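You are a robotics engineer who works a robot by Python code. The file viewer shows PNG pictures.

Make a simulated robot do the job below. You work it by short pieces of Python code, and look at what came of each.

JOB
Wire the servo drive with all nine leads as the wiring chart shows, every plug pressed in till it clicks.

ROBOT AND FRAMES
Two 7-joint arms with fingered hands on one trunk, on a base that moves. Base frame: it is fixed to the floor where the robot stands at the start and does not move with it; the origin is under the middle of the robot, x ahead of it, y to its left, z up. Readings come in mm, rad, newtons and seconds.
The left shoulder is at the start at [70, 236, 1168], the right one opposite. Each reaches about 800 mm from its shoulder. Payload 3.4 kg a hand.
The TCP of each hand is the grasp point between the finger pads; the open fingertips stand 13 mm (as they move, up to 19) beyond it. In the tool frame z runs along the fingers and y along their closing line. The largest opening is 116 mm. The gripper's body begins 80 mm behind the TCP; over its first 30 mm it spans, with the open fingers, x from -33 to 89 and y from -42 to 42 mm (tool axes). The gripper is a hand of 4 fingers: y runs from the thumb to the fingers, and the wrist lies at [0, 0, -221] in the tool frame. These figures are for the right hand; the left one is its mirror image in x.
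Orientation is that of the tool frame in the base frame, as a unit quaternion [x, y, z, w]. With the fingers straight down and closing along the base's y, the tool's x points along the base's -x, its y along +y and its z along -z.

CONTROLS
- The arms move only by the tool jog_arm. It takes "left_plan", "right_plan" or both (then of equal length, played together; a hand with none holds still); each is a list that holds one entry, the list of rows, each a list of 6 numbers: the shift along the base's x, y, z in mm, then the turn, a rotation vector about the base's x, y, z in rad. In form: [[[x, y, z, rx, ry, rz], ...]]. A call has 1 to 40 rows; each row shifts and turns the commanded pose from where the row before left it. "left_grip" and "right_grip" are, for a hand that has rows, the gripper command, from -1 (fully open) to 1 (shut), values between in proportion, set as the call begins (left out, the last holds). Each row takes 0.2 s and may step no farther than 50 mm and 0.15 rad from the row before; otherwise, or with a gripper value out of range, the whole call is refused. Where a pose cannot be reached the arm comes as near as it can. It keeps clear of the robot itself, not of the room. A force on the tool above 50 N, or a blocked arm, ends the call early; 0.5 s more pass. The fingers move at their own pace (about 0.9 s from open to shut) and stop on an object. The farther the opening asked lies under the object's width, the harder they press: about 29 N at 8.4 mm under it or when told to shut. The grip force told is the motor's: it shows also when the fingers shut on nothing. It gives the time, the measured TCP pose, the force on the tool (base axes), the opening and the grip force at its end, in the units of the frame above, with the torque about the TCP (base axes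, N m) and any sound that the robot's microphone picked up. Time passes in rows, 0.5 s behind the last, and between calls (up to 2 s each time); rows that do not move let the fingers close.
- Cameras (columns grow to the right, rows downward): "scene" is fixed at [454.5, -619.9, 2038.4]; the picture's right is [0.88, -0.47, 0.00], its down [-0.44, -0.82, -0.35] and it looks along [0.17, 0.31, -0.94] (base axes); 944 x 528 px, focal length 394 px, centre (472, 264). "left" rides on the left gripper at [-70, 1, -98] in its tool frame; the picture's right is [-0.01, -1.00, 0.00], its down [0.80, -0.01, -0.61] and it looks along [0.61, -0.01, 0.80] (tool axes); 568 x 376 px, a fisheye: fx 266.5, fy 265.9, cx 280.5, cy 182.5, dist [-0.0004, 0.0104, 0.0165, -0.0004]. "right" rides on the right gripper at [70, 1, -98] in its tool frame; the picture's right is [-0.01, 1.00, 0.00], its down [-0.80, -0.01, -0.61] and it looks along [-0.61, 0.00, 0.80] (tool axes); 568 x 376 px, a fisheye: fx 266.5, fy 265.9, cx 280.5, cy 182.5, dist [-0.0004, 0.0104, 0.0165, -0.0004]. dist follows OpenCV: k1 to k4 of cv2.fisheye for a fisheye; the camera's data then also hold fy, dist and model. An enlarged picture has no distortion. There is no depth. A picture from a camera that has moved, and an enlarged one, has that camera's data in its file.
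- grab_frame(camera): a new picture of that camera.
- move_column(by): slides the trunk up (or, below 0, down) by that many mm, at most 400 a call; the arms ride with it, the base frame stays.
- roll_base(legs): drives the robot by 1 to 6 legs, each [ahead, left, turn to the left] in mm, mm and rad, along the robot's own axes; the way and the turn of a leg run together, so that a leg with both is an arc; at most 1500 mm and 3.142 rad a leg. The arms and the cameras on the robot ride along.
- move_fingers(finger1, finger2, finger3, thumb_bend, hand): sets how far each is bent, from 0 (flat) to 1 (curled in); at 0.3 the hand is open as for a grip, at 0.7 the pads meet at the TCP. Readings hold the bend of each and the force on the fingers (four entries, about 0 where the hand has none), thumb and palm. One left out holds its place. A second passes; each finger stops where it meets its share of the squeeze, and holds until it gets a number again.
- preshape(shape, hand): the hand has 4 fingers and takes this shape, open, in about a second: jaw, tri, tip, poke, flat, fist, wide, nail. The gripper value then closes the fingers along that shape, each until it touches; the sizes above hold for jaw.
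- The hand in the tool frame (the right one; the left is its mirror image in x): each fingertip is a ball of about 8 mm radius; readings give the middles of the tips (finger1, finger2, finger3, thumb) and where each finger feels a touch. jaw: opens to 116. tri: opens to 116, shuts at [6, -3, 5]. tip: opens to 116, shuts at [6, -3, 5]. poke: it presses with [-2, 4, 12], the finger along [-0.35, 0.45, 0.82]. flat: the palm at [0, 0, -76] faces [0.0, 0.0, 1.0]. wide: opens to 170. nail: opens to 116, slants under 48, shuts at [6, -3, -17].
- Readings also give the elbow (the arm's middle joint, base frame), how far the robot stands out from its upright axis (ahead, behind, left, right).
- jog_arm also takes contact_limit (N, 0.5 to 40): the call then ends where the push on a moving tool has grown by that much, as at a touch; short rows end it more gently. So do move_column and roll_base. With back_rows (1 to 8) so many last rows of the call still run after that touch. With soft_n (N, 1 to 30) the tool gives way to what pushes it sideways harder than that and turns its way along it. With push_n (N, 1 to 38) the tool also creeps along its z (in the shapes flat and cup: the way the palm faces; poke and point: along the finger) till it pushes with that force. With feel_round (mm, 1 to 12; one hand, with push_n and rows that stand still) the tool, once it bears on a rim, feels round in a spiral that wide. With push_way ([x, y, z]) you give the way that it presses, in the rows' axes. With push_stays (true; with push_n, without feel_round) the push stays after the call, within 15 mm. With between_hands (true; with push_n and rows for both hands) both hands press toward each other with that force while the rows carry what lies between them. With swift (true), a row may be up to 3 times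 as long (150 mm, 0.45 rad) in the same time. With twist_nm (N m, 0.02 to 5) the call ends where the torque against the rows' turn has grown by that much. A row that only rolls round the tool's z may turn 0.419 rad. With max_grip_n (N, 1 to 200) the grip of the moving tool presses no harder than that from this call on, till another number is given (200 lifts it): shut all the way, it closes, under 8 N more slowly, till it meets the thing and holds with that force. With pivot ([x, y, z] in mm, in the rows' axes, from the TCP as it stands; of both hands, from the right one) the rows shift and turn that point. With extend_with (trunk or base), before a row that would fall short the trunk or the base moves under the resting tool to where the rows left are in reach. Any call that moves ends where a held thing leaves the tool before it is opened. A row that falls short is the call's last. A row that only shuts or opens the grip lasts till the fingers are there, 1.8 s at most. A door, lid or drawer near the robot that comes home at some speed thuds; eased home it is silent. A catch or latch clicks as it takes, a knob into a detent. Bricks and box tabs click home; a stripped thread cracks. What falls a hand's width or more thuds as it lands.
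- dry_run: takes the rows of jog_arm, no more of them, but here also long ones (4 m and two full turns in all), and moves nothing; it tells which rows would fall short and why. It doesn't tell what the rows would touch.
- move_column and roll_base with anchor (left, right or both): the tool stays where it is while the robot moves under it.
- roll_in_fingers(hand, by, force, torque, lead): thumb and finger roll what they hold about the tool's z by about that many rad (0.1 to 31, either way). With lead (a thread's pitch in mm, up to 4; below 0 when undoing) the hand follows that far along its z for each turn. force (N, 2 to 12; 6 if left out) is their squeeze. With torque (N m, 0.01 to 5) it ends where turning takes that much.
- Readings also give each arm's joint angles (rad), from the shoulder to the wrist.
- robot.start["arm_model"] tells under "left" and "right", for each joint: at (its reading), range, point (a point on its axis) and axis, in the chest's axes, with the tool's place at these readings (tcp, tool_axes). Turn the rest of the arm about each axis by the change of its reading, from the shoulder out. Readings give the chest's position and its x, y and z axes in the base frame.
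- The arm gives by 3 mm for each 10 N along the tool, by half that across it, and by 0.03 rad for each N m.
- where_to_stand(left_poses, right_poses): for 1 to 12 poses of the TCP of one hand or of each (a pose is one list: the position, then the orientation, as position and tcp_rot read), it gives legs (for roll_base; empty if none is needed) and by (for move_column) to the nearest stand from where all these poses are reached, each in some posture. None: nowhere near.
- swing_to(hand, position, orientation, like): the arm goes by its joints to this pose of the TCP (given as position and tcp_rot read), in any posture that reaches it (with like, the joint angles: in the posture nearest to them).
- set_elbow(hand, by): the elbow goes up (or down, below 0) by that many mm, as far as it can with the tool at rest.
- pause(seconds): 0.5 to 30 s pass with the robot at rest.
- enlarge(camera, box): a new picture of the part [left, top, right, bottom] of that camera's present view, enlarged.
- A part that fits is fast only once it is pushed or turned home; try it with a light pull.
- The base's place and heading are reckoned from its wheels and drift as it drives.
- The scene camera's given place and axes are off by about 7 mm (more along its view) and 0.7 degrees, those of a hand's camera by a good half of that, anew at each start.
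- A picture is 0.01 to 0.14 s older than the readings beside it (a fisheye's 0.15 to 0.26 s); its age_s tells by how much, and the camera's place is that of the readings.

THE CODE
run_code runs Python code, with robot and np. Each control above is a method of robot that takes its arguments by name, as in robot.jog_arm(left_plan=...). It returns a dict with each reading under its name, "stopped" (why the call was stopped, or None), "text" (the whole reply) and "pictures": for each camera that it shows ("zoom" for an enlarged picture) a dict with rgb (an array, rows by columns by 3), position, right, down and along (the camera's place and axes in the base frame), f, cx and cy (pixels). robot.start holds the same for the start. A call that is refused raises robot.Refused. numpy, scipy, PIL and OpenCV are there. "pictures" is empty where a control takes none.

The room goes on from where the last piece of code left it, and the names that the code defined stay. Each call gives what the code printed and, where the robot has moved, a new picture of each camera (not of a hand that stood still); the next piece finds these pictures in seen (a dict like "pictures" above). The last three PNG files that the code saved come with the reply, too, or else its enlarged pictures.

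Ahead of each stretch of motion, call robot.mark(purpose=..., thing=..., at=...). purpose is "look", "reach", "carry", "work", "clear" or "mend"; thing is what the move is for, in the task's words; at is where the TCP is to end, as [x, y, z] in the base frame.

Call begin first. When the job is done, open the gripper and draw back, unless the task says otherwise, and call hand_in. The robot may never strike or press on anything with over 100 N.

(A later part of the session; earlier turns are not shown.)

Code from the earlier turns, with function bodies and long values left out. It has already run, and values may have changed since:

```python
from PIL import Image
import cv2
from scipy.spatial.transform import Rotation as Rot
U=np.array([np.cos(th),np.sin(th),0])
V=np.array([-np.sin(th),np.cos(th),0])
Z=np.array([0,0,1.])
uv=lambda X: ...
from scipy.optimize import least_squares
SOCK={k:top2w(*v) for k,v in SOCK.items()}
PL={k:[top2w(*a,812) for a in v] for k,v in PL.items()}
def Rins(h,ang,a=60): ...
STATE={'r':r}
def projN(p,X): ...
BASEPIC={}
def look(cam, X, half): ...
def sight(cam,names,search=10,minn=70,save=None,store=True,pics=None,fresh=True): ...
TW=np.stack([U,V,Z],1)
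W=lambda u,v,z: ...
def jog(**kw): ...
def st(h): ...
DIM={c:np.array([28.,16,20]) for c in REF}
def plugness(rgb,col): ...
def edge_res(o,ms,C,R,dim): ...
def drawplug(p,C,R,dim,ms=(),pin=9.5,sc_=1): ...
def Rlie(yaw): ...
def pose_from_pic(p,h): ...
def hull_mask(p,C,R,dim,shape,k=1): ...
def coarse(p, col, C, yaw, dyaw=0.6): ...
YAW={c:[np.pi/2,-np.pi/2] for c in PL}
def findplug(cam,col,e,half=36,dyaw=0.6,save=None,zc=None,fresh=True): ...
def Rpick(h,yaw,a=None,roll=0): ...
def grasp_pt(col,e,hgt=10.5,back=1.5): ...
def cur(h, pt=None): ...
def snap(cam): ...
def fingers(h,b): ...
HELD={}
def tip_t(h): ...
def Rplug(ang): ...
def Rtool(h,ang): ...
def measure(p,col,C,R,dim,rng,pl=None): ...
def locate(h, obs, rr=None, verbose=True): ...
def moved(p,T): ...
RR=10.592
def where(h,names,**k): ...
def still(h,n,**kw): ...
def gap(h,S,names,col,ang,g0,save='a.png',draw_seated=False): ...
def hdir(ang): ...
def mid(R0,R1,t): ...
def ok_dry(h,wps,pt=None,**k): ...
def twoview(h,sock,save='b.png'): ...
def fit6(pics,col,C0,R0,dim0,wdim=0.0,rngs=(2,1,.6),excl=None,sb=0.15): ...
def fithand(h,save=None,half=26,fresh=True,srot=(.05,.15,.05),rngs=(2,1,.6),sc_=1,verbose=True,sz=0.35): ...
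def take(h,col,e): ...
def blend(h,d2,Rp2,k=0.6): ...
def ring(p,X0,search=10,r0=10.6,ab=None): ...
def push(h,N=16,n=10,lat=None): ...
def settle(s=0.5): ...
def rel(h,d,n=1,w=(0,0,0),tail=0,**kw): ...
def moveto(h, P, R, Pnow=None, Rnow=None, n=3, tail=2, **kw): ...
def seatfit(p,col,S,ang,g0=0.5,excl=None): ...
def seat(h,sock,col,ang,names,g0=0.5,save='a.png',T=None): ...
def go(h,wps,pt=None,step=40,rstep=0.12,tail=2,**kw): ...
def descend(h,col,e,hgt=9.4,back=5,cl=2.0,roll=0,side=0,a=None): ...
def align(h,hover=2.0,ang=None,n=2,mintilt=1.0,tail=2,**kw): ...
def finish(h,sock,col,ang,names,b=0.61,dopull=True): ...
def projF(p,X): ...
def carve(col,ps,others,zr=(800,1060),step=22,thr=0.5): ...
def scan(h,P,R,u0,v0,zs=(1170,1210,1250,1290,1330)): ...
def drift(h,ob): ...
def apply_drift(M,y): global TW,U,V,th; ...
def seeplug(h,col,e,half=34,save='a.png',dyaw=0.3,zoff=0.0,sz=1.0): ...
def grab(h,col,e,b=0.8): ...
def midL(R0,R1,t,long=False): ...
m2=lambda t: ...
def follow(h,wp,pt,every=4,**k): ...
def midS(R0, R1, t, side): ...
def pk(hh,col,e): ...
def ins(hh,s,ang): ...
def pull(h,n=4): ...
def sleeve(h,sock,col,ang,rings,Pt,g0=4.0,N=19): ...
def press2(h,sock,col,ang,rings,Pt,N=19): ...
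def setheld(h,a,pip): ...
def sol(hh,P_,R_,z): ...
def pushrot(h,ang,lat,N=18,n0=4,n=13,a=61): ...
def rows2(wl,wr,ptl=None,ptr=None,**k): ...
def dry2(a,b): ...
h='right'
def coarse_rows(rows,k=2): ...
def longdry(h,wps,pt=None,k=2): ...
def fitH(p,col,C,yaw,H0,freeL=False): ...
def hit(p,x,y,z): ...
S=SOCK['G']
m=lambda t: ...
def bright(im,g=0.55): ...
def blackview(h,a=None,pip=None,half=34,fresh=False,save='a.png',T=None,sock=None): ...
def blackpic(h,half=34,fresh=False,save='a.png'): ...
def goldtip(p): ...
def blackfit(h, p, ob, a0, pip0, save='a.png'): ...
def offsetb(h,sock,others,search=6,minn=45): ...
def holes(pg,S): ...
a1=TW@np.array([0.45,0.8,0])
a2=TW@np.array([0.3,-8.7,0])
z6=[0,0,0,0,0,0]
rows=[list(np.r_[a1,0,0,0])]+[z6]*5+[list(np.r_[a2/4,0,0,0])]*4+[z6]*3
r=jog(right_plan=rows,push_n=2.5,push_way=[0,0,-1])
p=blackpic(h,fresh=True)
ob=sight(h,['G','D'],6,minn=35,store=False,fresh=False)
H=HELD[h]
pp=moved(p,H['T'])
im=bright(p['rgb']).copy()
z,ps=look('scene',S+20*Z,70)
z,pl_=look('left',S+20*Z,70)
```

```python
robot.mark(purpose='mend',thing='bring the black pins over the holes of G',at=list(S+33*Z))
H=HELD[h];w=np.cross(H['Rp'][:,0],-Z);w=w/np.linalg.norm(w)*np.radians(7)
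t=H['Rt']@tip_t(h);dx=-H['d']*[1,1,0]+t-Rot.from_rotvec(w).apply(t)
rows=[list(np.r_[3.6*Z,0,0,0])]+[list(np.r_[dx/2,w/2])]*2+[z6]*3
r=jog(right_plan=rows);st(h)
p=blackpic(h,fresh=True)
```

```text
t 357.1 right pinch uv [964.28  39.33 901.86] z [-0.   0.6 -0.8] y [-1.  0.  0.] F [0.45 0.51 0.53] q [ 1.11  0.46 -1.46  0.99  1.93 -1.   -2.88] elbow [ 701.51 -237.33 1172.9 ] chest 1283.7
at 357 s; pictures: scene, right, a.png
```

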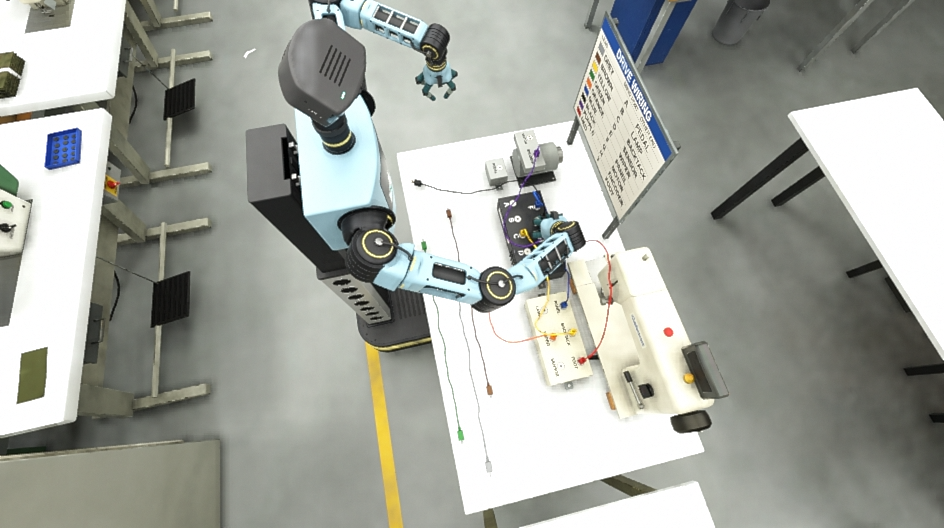

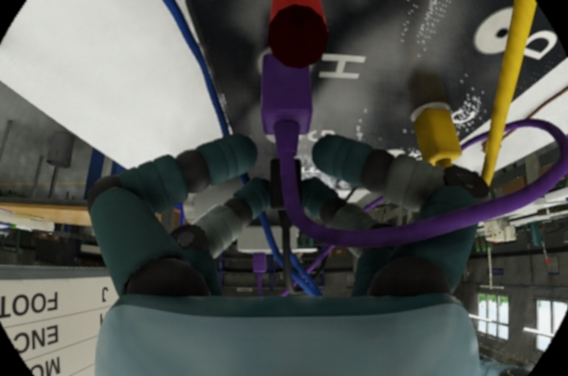

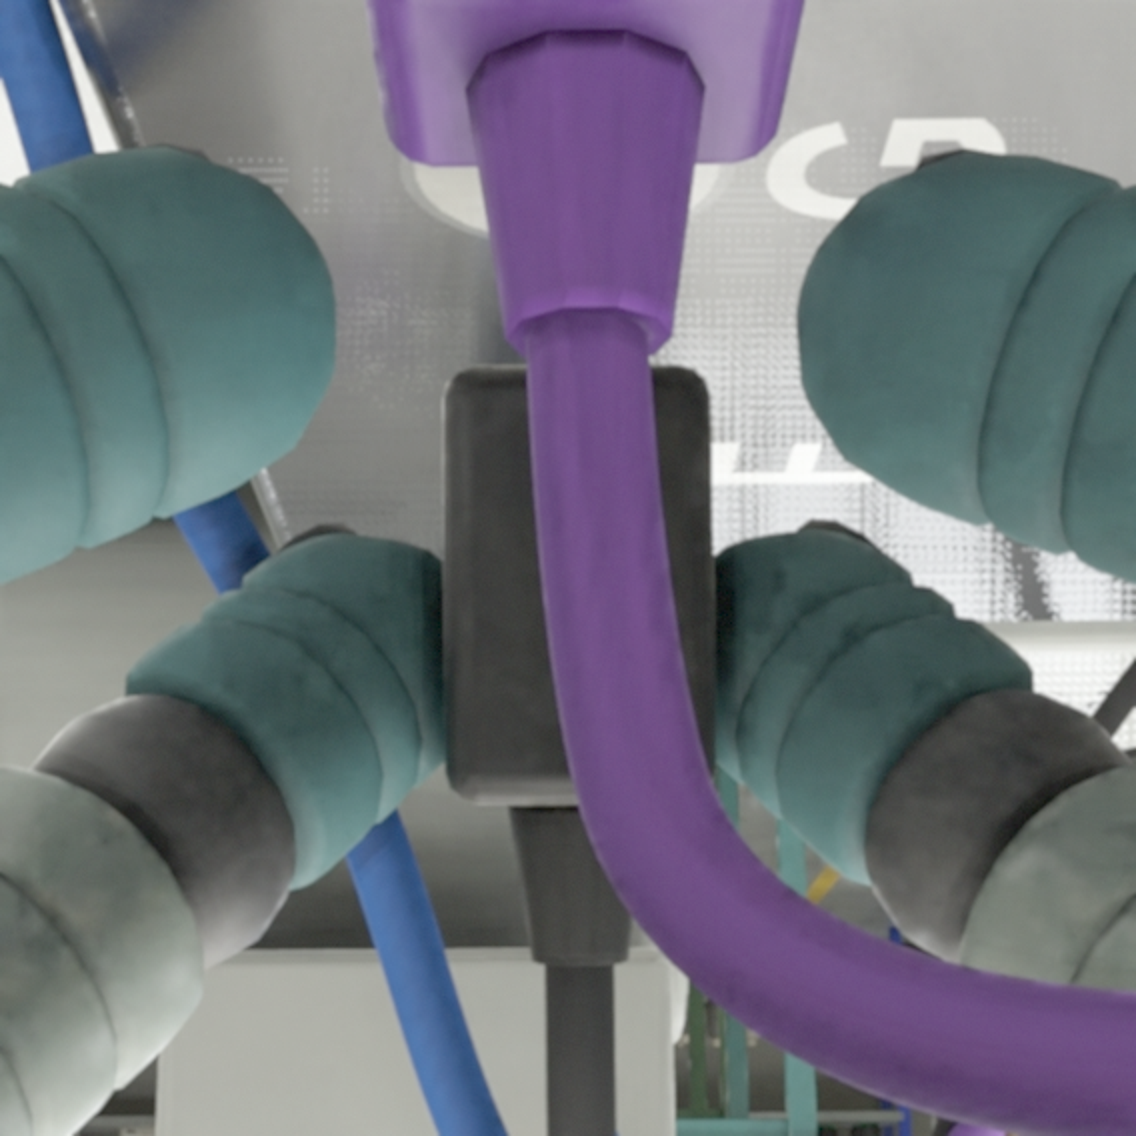

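```python
blackfit(h,p,dict(front=182.8,rear=402.8,sleeve=481.3,sides=[(222.2,354.3,200),(222.3,355.2,240),(223.2,357.6,378)]),44.3,(-5.92,-0.19,1.72))
H=HELD[h];X,R=pose_from_pic(BASEPIC[h],h)
print('by reading: tip',uv(X+R@tip_t(h)-S)+[1.9,-0.65,0.2],'pinch',uv(X+R@H['pin']-S)+[1.9,-0.65,0.2])
ob=sight(h,['G','D'],6,minn=25,store=False,fresh=False,save='b.png')
# purple plug in H as a landmark
CH=SOCK['H']+(12.84+0.2)*Z;z,pH=look(h,CH,26)
plH=plugness(pH['rgb'],'purple');y=np.full(3,.01)
for rng in(3,1.5,.8):
    ms=[m_ for m_ in measure(pH,'purple',CH+y,Rplug(90),DIM['purple'],rng,plH)]
    s=least_squares(lambda y:np.r_[edge_res(pH['position'],ms,CH+y,Rplug(90),DIM['purple']),y*0.02],y,loss='soft_l1',f_scale=0.08);y=s.x
print('purple seen off by',TW.T@y,len(ms),np.median(np.abs(s.fun)),'-> tip',uv(X+R@tip_t(h)-y-S))
Image.fromarray(drawplug(pH,CH+y,Rplug(90),DIM['purple'],ms,0)).save('a.png')
```

```text
black fit pip [-5.71 -0.15  1.64] a 44.1 sd [0.1  0.23 0.4 ] [1.67 0.66 0.18] res [-0.1 -0.2  0.5  0.1 -0.1  0.3 -0.3 -0.1  0.1]
by reading: tip [-0.62 -1.25  2.55] pinch [-0.84  2.19 34.36]
right G d(uv) [-2.16  1.05] r 9.91 10.91 n 25 sd 0.02
right D d(uv) [-1.23  1.17] r 10.04 11.04 n 52 sd 0.03
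purple seen off by [-2.18  1.11 -0.25] 64 0.039777438402371246 -> tip [-0.34 -1.71  2.6 ]
at 357 s; pictures: b.png, a.png
```

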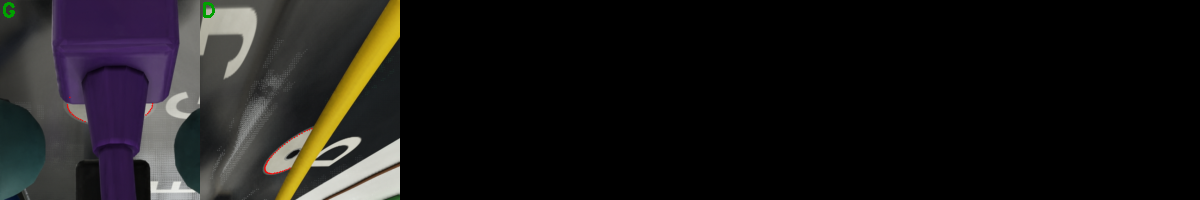

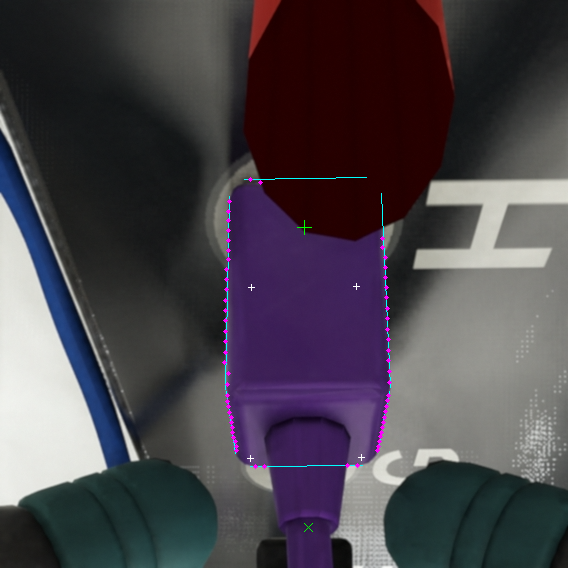

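```python
robot.mark(purpose='work',thing='press the black plug into port G',at=list(S+19*Z))
a1=TW@np.array([0.35,1.4,0]);a2=TW@np.array([0.3,-4.6,0])
rows=[list(np.r_[a1,0,0,0])]+[z6]*4+[list(np.r_[a2/3,0,0,0])]*3+[z6]*3
r=jog(right_plan=rows,push_n=5,push_way=[0,0,-1]);st(h);print(r['right_finger forces'],r['right_fingertips'],TW.T@np.array(r['right_wrist_force']))
p=blackpic(h,fresh=True)
X,R=pose_from_pic(BASEPIC[h],h);print('pinch',uv(X+R@H['pin']-S)+[2.0,-0.9,0.2])
```

```text
t 359.5 right pinch uv [964.    37.58 895.32] z [-0.   0.6 -0.8] y [-1.  0.  0.] F [-0.47  1.82  3.84] q [ 1.1   0.45 -1.45  0.95  1.93 -1.   -2.91] elbow [ 703.15 -234.6  1169.5 ] chest 1283.5
[0.0, 9.5, 9.2, 0.0, 0.0, 0.0] [[18.0, 18.8, -18.3], [-19.2, 13.9, 3.0], [-19.2, -12.0, 3.8], [18.9, -18.9, -18.0]] [-0.3   1.47  3.4 ]
pinch [-0.71 -1.3  26.97]
at 360 s; pictures: scene, right, a.png
```

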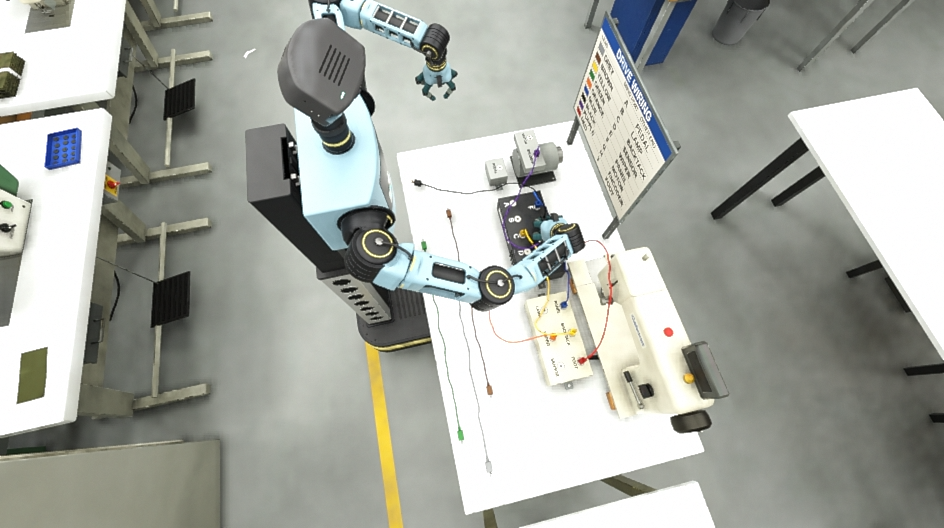

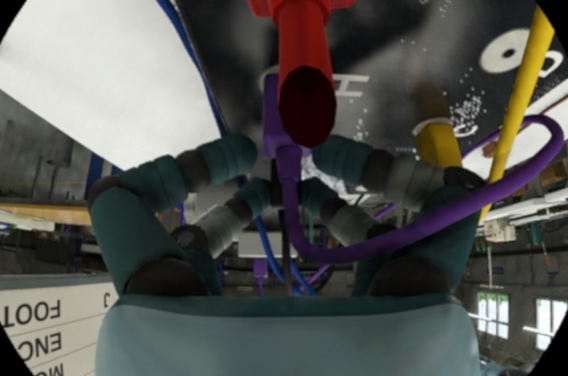

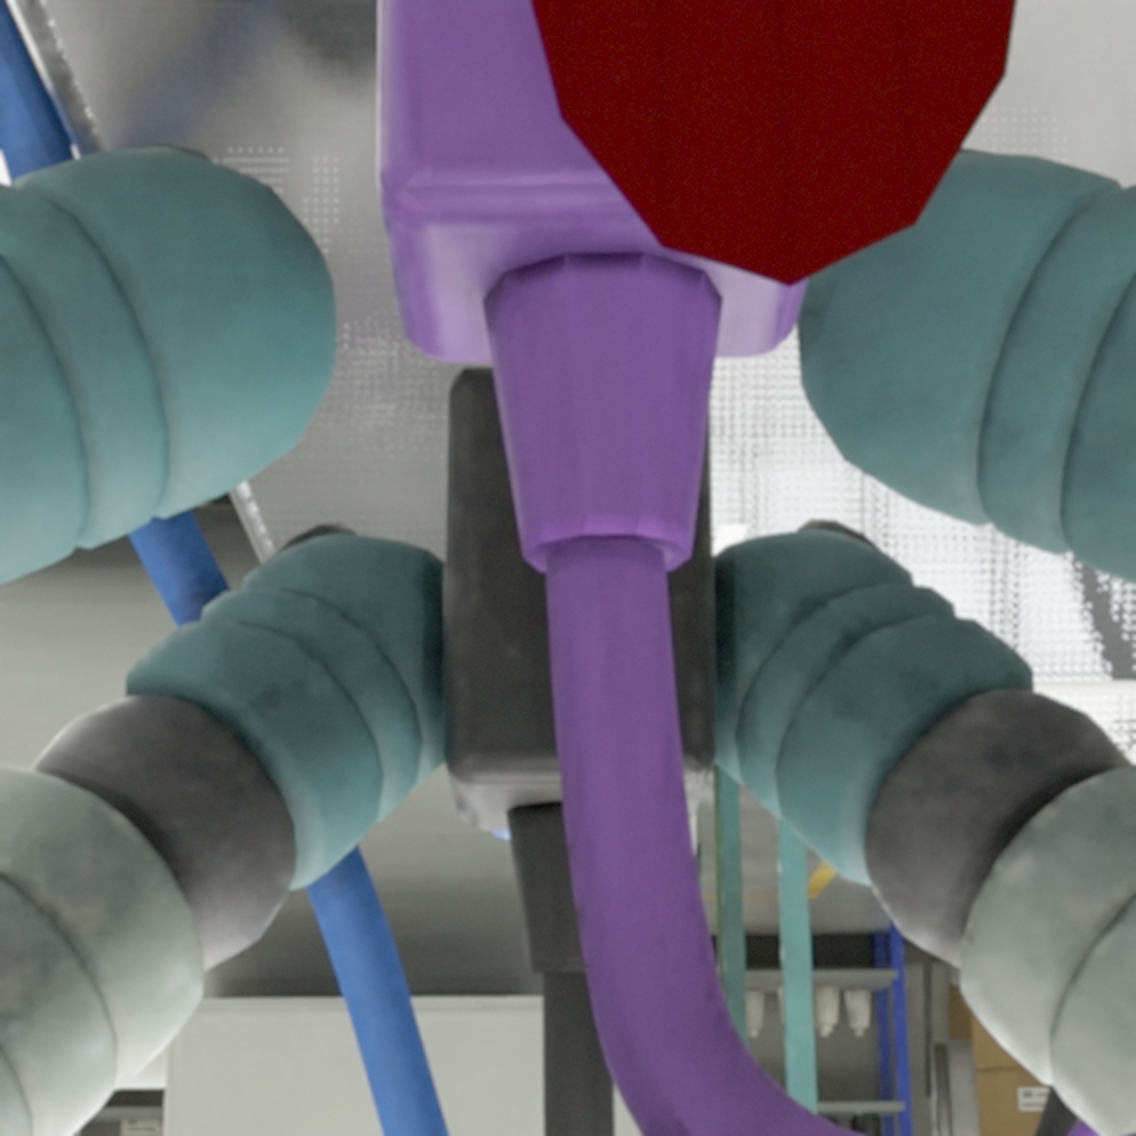

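```python
P,R=cur(h);w=R[:,1]*(Rot.from_matrix(TW@Rins(h,270,62)@R.T).as_rotvec()@R[:,1]);rows=[];Rc=R
for i in range(3):
    Rn=Rot.from_rotvec(w/3).as_matrix()@Rc;dx=(Rc-Rn)@HELD[h]['pin']+TW@np.array([0.15,0.15,0]);Rc=Rn;rows.append(list(np.r_[dx[:2],0,w/3]))
r=jog(right_plan=rows+[z6]*2,push_n=6,push_way=[0,0,-1]);st(h);print(TW.T@np.array(r['right_wrist_force']))
ok=push(h,19,8);print(ok)
p=blackpic(h,fresh=True)
X,R=pose_from_pic(BASEPIC[h],h);print('pinch',uv(X+R@H['pin']-S)+[2.0,-0.9,0.2],STATE['r'].get('right_touch'))
```

```text
t 360.9 right pinch uv [963.26  37.03 891.12] z [ 0.    0.47 -0.88] y [-1.  0. -0.] F [-0.65  1.48  5.63] q [ 1.16  0.41 -1.54  0.99  1.81 -1.02 -2.75] elbow [ 712.93 -227.96 1180.3 ] chest 1283.5
[-0.28  0.65  6.3 ]
!! None ['heard: snap']
t 362.8 right pinch uv [965.12  36.18 881.9 ] z [-0.    0.48 -0.88] y [-1.  0.  0.] F [-0.94  0.13 10.6 ] q [ 1.14  0.39 -1.53  0.94  1.81 -1.01 -2.78] elbow [ 711.46 -219.97 1177.4 ] chest 1283.1
[0.0, 12.6, 11.2, 0.0, 0.0, 0.1] [[-19.2, 13.9, 3.0], [-19.2, -11.0, 3.4]] F end [-1.8  -1.01 12.6 ]
True
pinch [-0.91 -1.61 13.92] [None, [-19.4, 8.7, 4.2], [-19.3, -7.0, 3.8], None]
at 363 s; pictures: scene, right, a.png
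```

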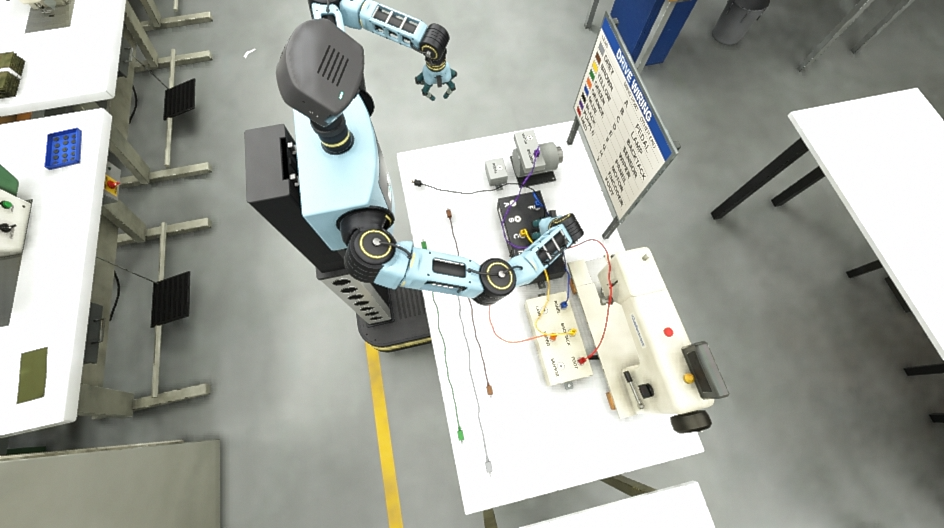

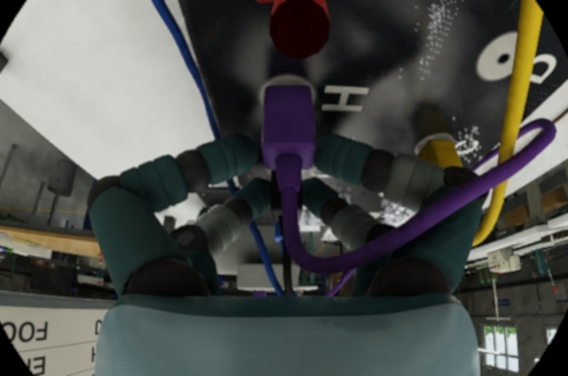

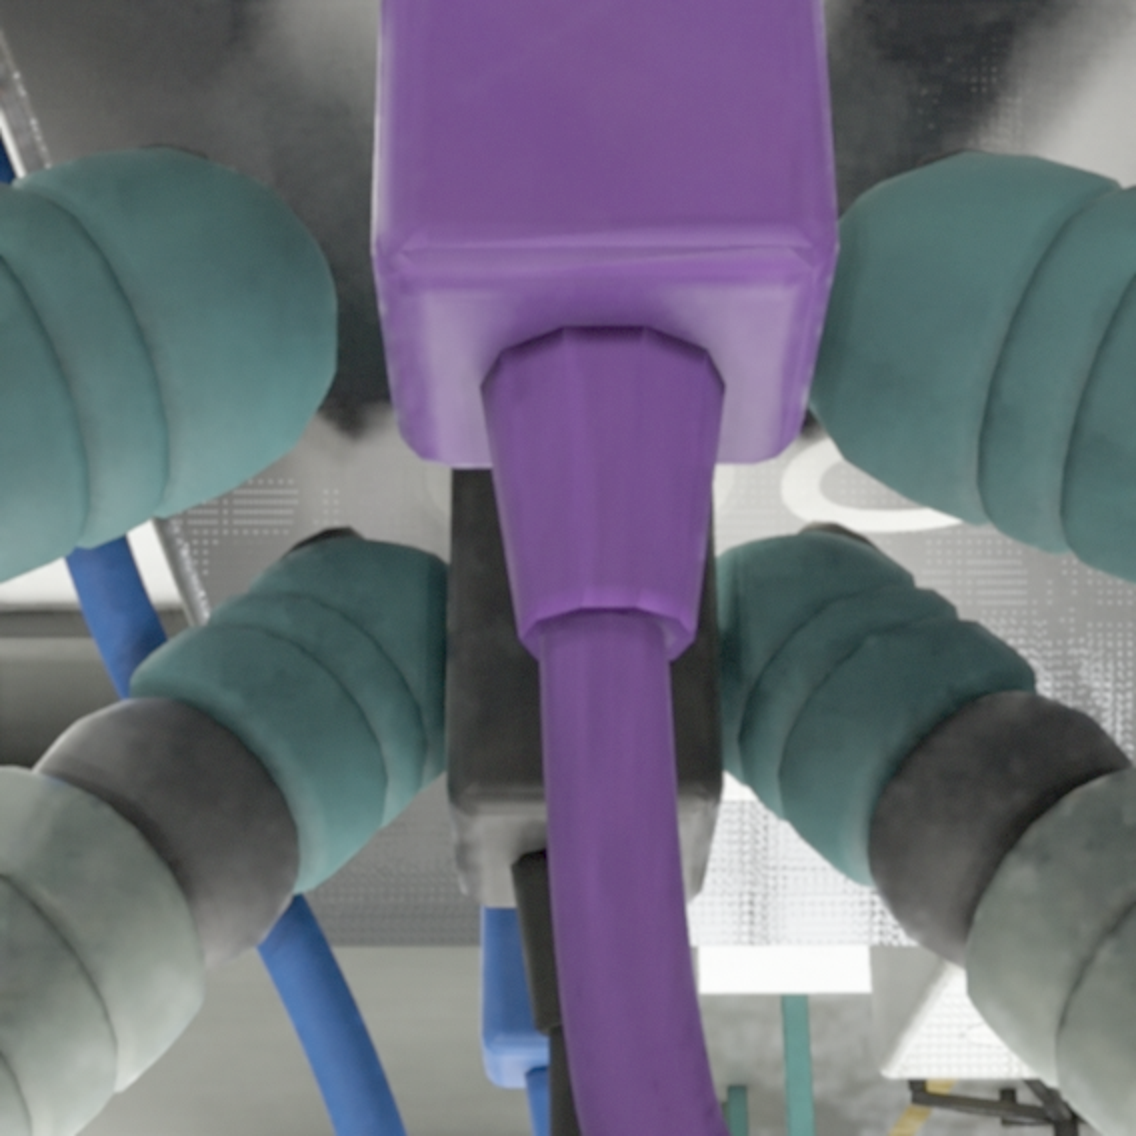

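```python
robot.mark(purpose='work',thing='light pull on the black plug',at=list(S+20*Z));pull(h)
robot.mark(purpose='clear',thing='black plug',at=list(S+90*Z));fingers(h,0.61)
P,R=cur(h);r=go(h,[(P+85*Z+4*V,R)],step=30,tail=2);st(h)
Pt,Rt_,T=where(h,['A','B','D'])
z,p=look(h,S+14*Z,30);p=moved(p,T);im=bright(p['rgb']).copy()
L,Wd,Ht=DIM['black']
for g_,c_ in((0.2,(0,255,0)),(4,(255,0,0))):
    for v in([0,Wd/2,-Ht/2],[0,-Wd/2,-Ht/2],[L,Wd/2,-Ht/2],[L,-Wd/2,-Ht/2],[L,Wd/2,Ht/2],[L,-Wd/2,Ht/2]):
        cv2.drawMarker(im,tuple(int(round(x)) for x in projN(p,S+(g_+v[0])*Z+v[1]*U+v[2]*V)),c_,cv2.MARKER_CROSS,9,1)
Image.fromarray(im).save('a.png')
```

```text
pull: from 12.6 N, rose -0.4 mean [0.25, 0.14, 3.72] [0.0, 9.9, 10.7, 0.0, 0.1, 0.1]
t 365.1 None ff [0.0, 0.0, 0.0, 0.1, 0.0, 0.0] tips [[-19.0, 22.0, 4.2], [-18.8, -20.7, 3.7]] touch None grip 0.1 F [0.18 0.15 1.03]
t 366.7 right pinch uv [963.62  39.76 964.8 ] z [-0.    0.47 -0.88] y [-1. -0.  0.] F [ 0.04 -0.1   0.43] q [ 1.3   0.51 -1.53  1.19  1.8  -1.1  -2.58] elbow [ 715.65 -253.25 1216.1 ] chest 1282.2
right A d(uv) [-3.33  1.01] r 10.17 11.19 n 58 sd 0.02
right B d(uv) [-3.24  0.69] r 10.13 11.14 n 90 sd 0.02
locate: pose off by [ 2.93 -0.05 -0.51] [-0.35 -0.18 -0.38] sd [0.25 0.42 0.41] ring r [np.float64(10.624), np.float64(10.584)] res [0.04, 0.01]
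at 367 s; pictures: scene, right, a.png
```

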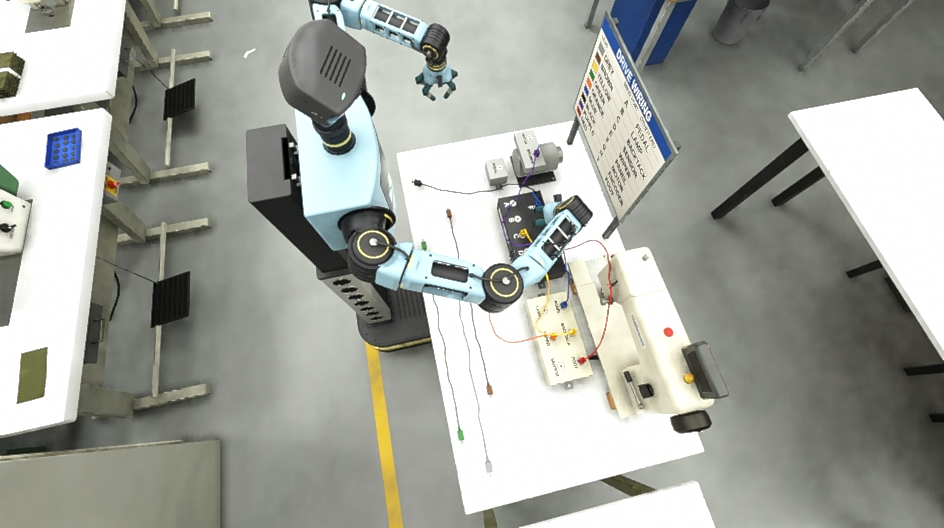

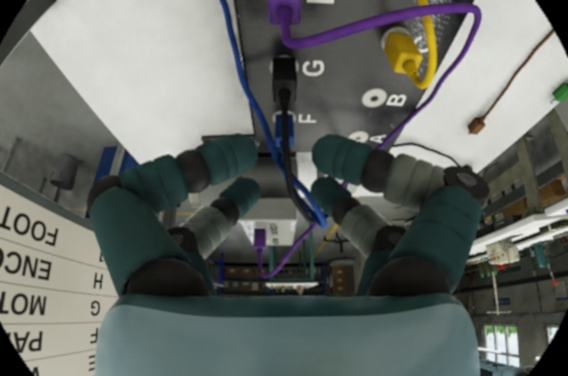

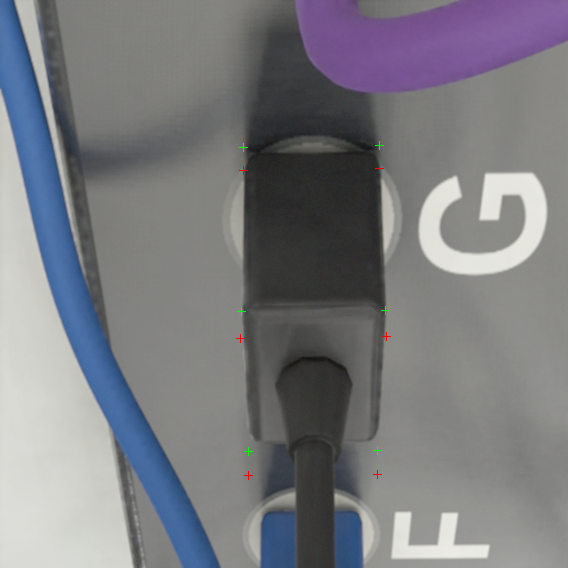

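```python
BLACKMAX=95;PL['black'][0]=W(588,308,810);YAW['black'][0]=np.radians(150)
findplug('scene','black',0,half=45,save='a.png');findplug('scene','brown',1,half=45,save='b.png');findplug('scene','brown',0,half=45)
BLACKMAX=105
Gl=grasp_pt('black',0,8.8,6);Rgl=Rpick('left',YAW['black'][0]);Pl,Rl_=cur('left')
wl=[(W(660,380,960),mid(Rl_,Rgl,0.6)),(Gl+75*Z+10*V,mid(Rl_,Rgl,0.97)),(Gl+26*Z,Rgl)]
ok_dry('left',wl+[(Gl,Rgl)])
Sm=SOCK['MOTOR'];Rtm=TW@Rins('left',90,60);m=lambda t:mid(Rgl,Rtm,t)
longdry('left',wl+[(Gl,Rgl),(Gl+45*Z,Rgl),(W(680,360,960),m(.35)),(W(860,380,1060),m(.8)),(Sm+100*Z,Rtm),(Sm+12*Z,Rtm)])
Gr=grasp_pt('brown',1,9,7);Rgr=Rpick('right',YAW['brown'][1]);P,R=cur('right')
wr=[(W(940,-20,1040),R),(W(840,-260,1050),mid(R,Rgr,0.45)),(W(710,-420,970),mid(R,Rgr,0.9)),(Gr+75*Z,Rgr),(Gr+26*Z,Rgr)]
ok_dry('right',wr+[(Gr,Rgr)])
```

```text
black L scene uv [592.98 312.48 809.85] yaw 151.0 score 0.66 res 0.06 n 76
brown R scene uv [ 675.81 -435.44  806.85] yaw -90.1 score 0.87 res 0.10 n 78
brown L scene uv [677.61 168.16 806.85] yaw 89.6 score 0.86 res 0.09 n 79
15 rows: every row is in reach
19 rows: every row is in reach
21 rows: every row is in reach
at 367 s; pictures: scene, a.png, b.png
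```

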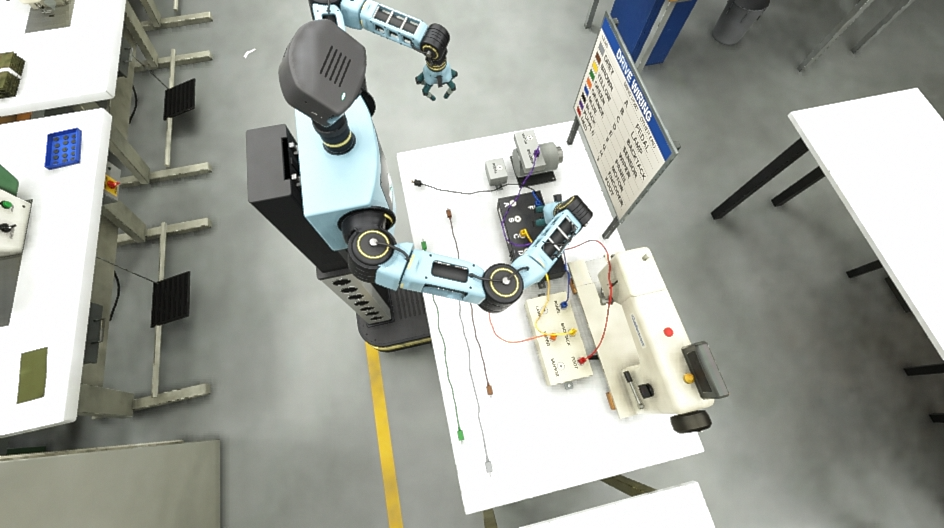

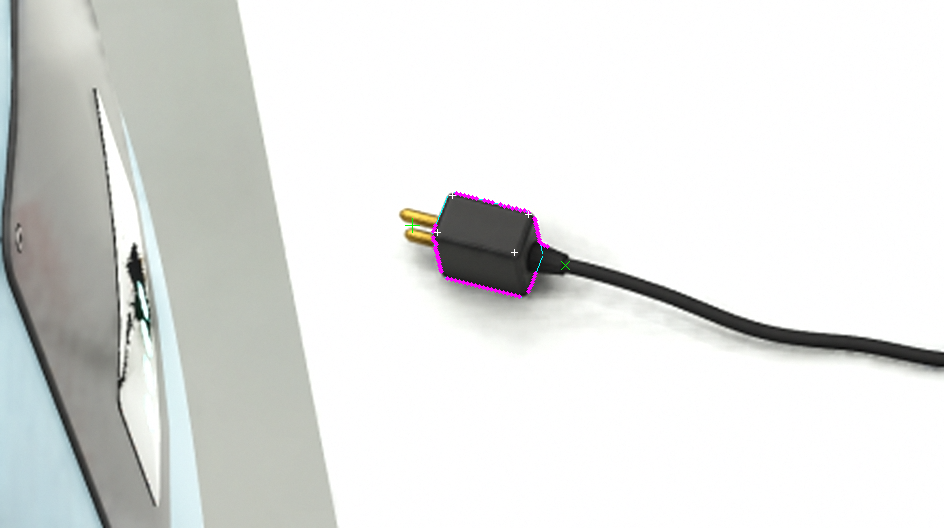

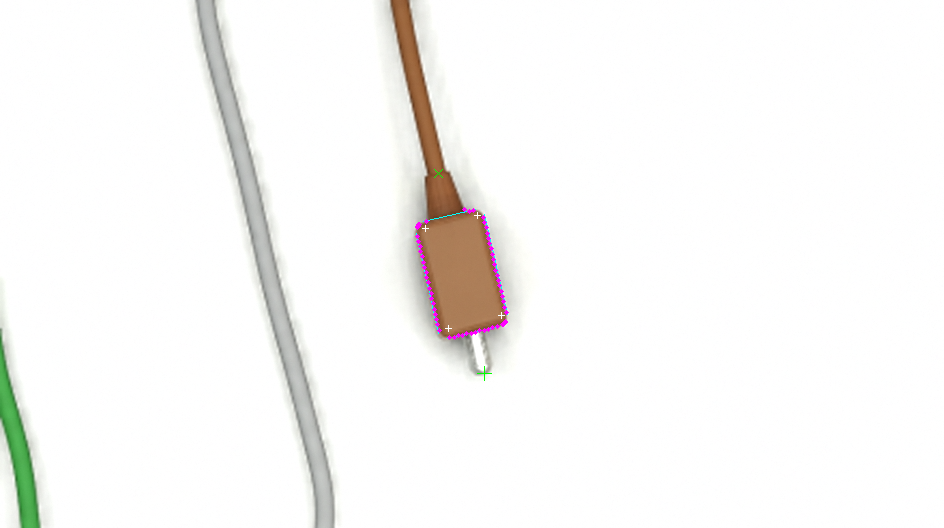

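```python
a,b=rows2(wl,wr)
if dry2(a,b):
    robot.mark(purpose='reach',thing='black lead, left plug; brown lead, right plug',at=list(Gl))
    zz=[[0,0,0,0,0,0]]*3
    r=jog(left_plan=a+zz,right_plan=b+zz);st('right');st('left')
    h='left';col,e='black',0
    q,p=seeplug(h,col,e,half=40)
    snap('scene');z,p2=look('scene',W(900,130,900),200);Image.fromarray(p2['rgb']).save('c.png')
```

```text
20 ['every row is in reach', 'left fingertips at the last pose, as now bent (base frame): [[644.0, 126.0, 882.0], [644.0, 125.0, 838.0], [673.0, 155.0, 838.0], [672.0, 154.0, 882.0]]']
t 372.2 right pinch uv [ 676.33 -427.01  835.06] z [-0.   -0.86 -0.5 ] y [-1.    0.01 -0.  ] F [ 0.06 -0.08 -0.36] q [ 1.05  1.19 -2.14  1.86  0.43 -1.68 -1.87] elbow [ 571.15 -387.65 1212.2 ] chest 1285.6
t 372.2 left pinch uv [596.3  310.32 837.82] z [-0.76  0.42 -0.5 ] y [-0.49 -0.87  0.  ] F [ 0.19 -0.25 -0.24] q [ 1.1   0.52 -2.06  1.6  -1.38  1.72  2.23] elbow [ 689.18  445.72 1163.  ] chest 1285.6
black L left uv [591.3  314.76 809.85] yaw 151.2 score 0.90 res 0.12 n 82
  fit [591.13 314.84 809.43] yaw 151.1 bias 0.02 res 0.124 n 82 pinch in plug frame [-8.21  0.53 28.92]
at 372 s; pictures: scene, right, left, a.png, c.png
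```

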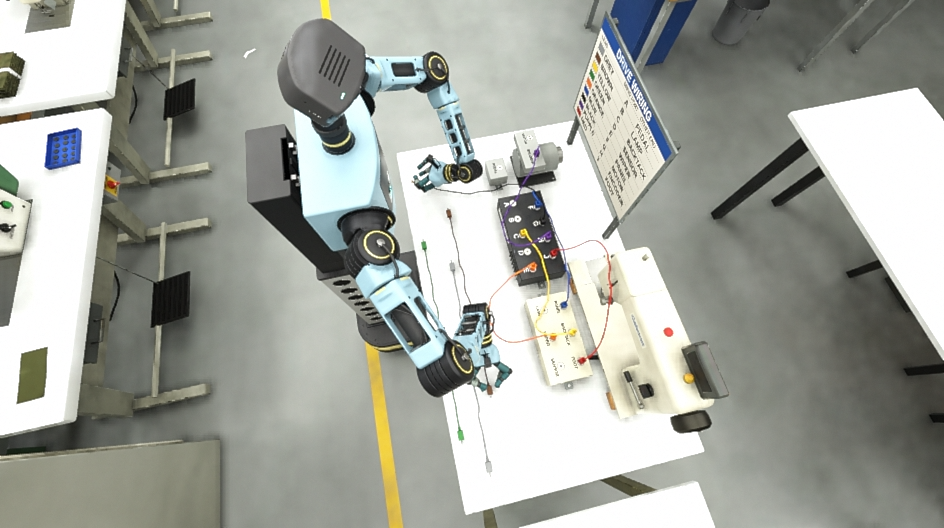

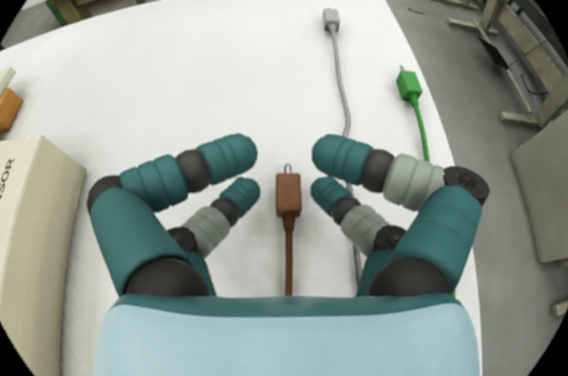

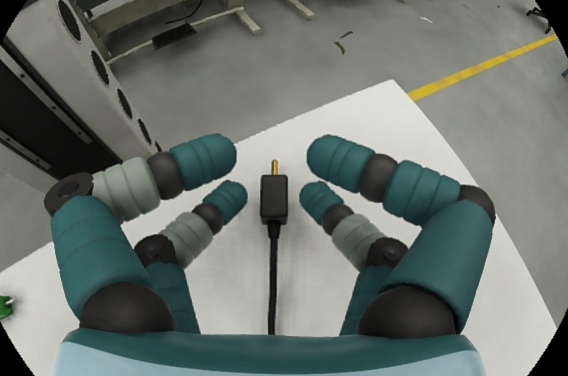

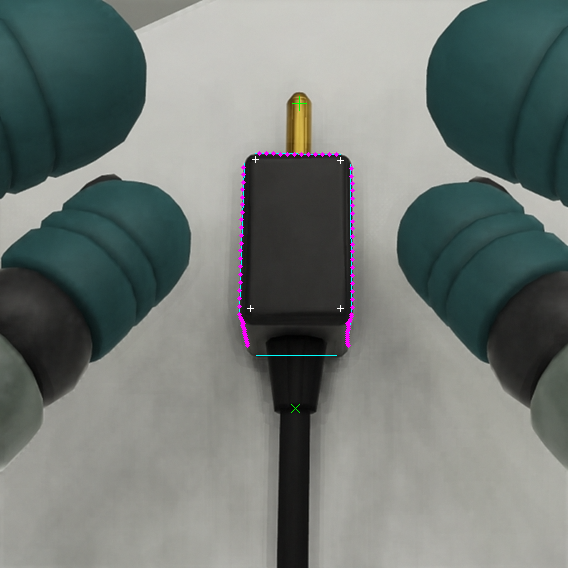

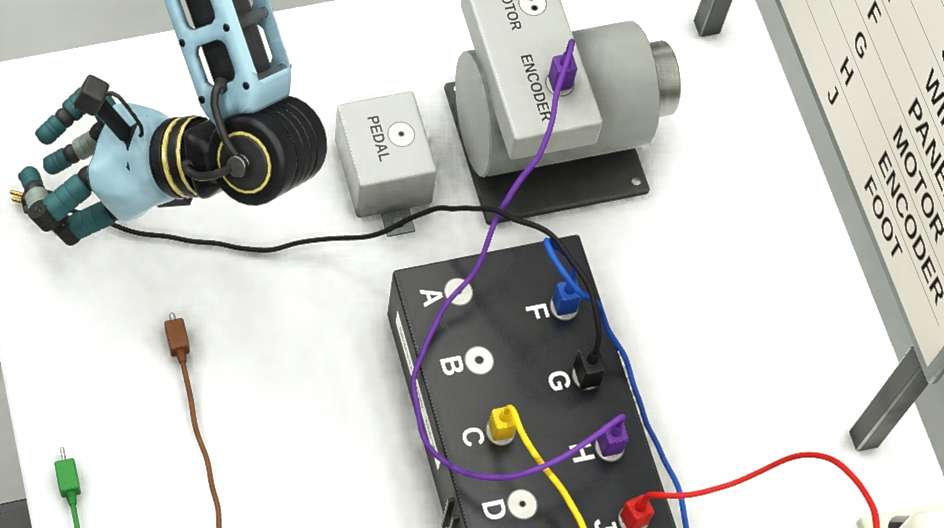

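```python
descend(h,col,e,hgt=7.8,back=7.0)
q,p=seeplug(h,col,e,half=34)
```

```text
t 374.1 left pinch uv [597.71 311.35 807.92] z [-0.76  0.42 -0.5 ] y [-0.49 -0.87 -0.  ] F [-0.27  0.96  0.9 ] q [ 1.04  0.47 -2.07  1.48 -1.41  1.69  2.17] elbow [ 682.72  431.91 1147.6 ] chest 1285.7
[0.1, 0.1, 1.1, 0.0, 0.1, 0.0] [None, None, [23.1, -22.9, 13.4], None]
black L left uv [590.67 314.55 809.85] yaw 151.5 score 0.85 res 0.14 n 64
  fit [591.45 314.12 811.24] yaw 150.9 bias 0.08 res 0.024 n 66 pinch in plug frame [-6.22 -1.75 -2.08]
at 374 s; pictures: scene, left, a.png
```

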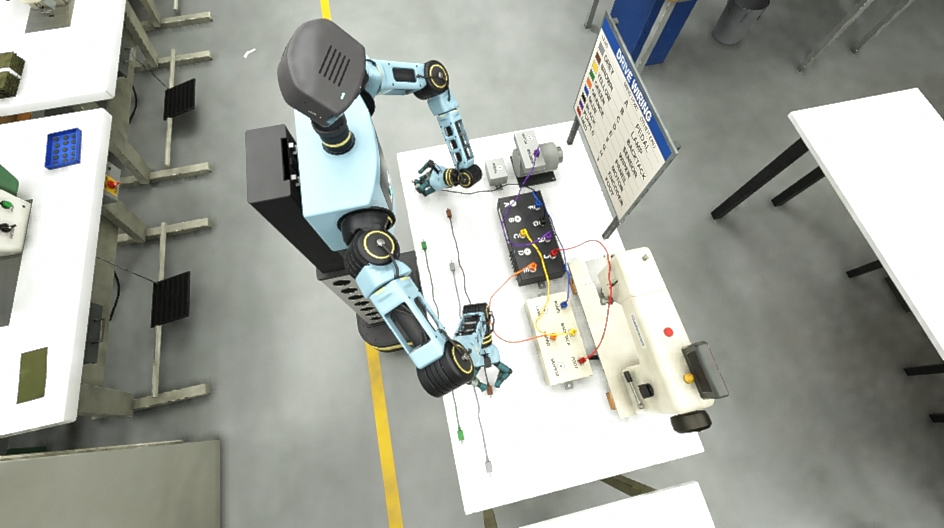

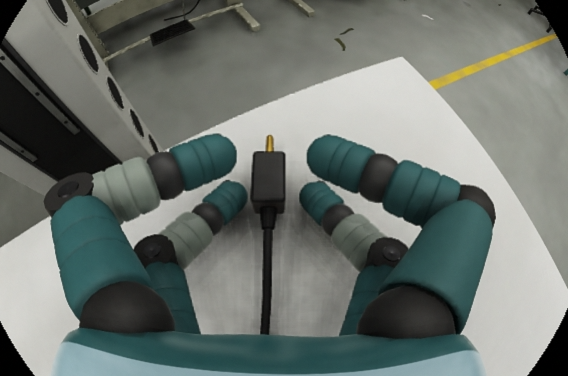

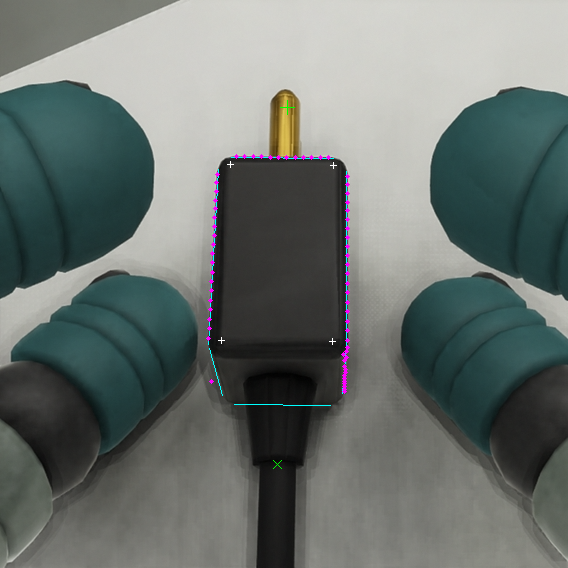

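```python
Rl=Rlie(YAW[col][e]);r=rel(h,Rl@np.array([0.5,1.5,2.4]),2,tail=1);print(r['left_finger forces'])
q,p=seeplug(h,col,e,half=34)
if q[2]<-1.2:r=rel(h,Rl@np.array([0,-q[1],-q[2]]),1,tail=1)
grab(h,col,e)
S=SOCK['MOTOR'];ANG=90;Rt=Rtool(h,ANG);tp=tip_t(h);P,R=cur(h,tp);R00=R.copy();m=lambda t:mid(R00,Rt,t)
wp=[(P+45*Z+5*U,m(0.03)),(W(680,350,950),m(0.35)),(W(850,370,1040),m(0.8)),(S+85*Z+12*V-15*U,Rt),(S+30*Z,Rt),(S+9*Z,Rt)]
ok_dry(h,wp+[(S-14*Z,Rt)],tp,step=35)
```

```text
[0.1, 0.1, 0.0, 0.0, 0.1, 0.0]
black L left uv [591.5  312.74 809.85] yaw 150.7 score 0.89 res 0.09 n 74
  fit [591.48 312.75 809.78] yaw 150.8 bias 0.02 res 0.075 n 74 pinch in plug frame [-6.17  0.16 -0.61]
t 375.8 None ff [0.0, 8.9, 8.9, 0.0, 0.0, 0.1] tips [[18.2, 13.0, 2.8], [18.7, -13.9, 3.3]] touch [None, [18.8, 6.4, 2.4], [18.9, -8.6, 3.6], None] grip 8.8 F [ 0.19 -0.11 -0.18]
black L left uv [593.07 312.72 809.85] yaw 151.3 score 0.86 res 0.09 n 71
  fit [593.62 312.43 811.04] yaw 151.2 bias 0.00 res 0.021 n 71 pinch in plug frame [-4.52  1.   -1.56]
in hand black shift [-0.05 -0.08  0.01] turn deg [-0.45 -0.02  0.05] bias 0.01 res 0.008 n 34 | pinch in plug [-6.35  0.65 -0.93] a 60.2
22 rows: every row is in reach
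at 376 s; pictures: scene, a.png, b.png
```

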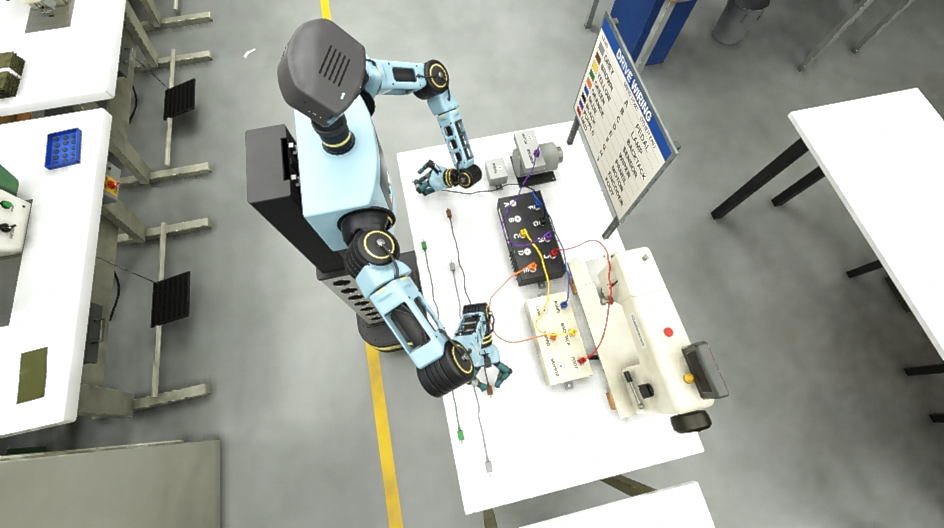

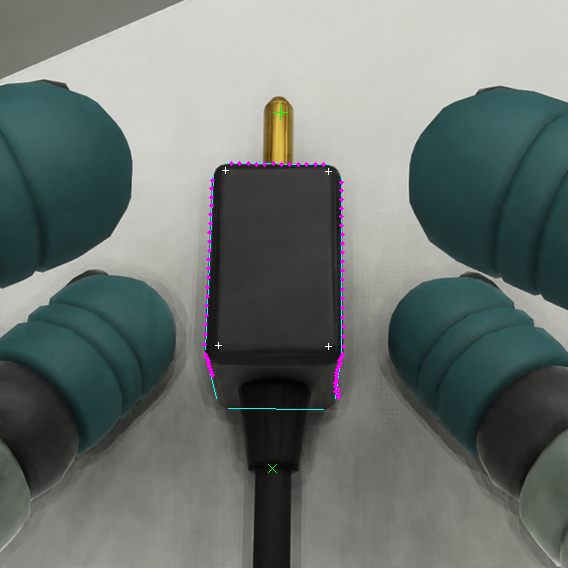

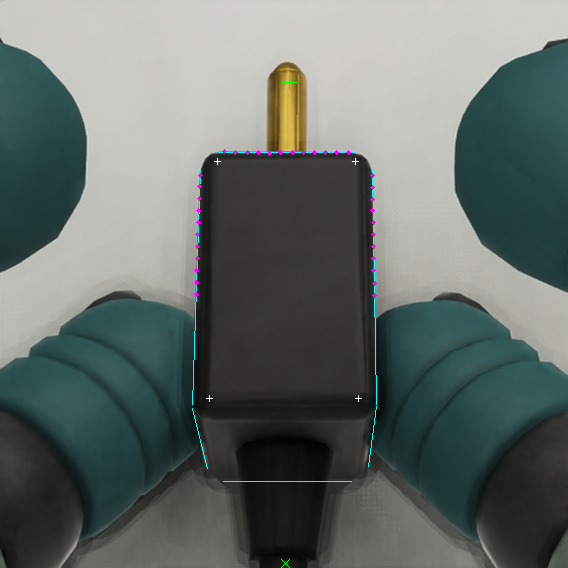

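```python
robot.mark(purpose='carry',thing='black plug to MOTOR',at=list(S+35*Z))
r=go(h,wp,tp,step=35,tail=3);st(h)
p=blackpic(h,fresh=True);print(goldtip(p))
snap('scene');z,p2=look('scene',W(900,220,900),200);Image.fromarray(p2['rgb']).save('c.png')
```

```text
t 381.6 left pinch uv [995.42 325.8  970.25] z [-0.   -0.5  -0.87] y [-1.    0.01 -0.  ] F [ 0.03 -0.03 -0.38] q [ 1.32  0.66 -1.53  0.81 -1.1   1.3   0.01] elbow [ 700.19  472.4  1228.9 ] chest 1283.9
[296.85  96.5 ]
at 382 s; pictures: scene, left, a.png, c.png
```

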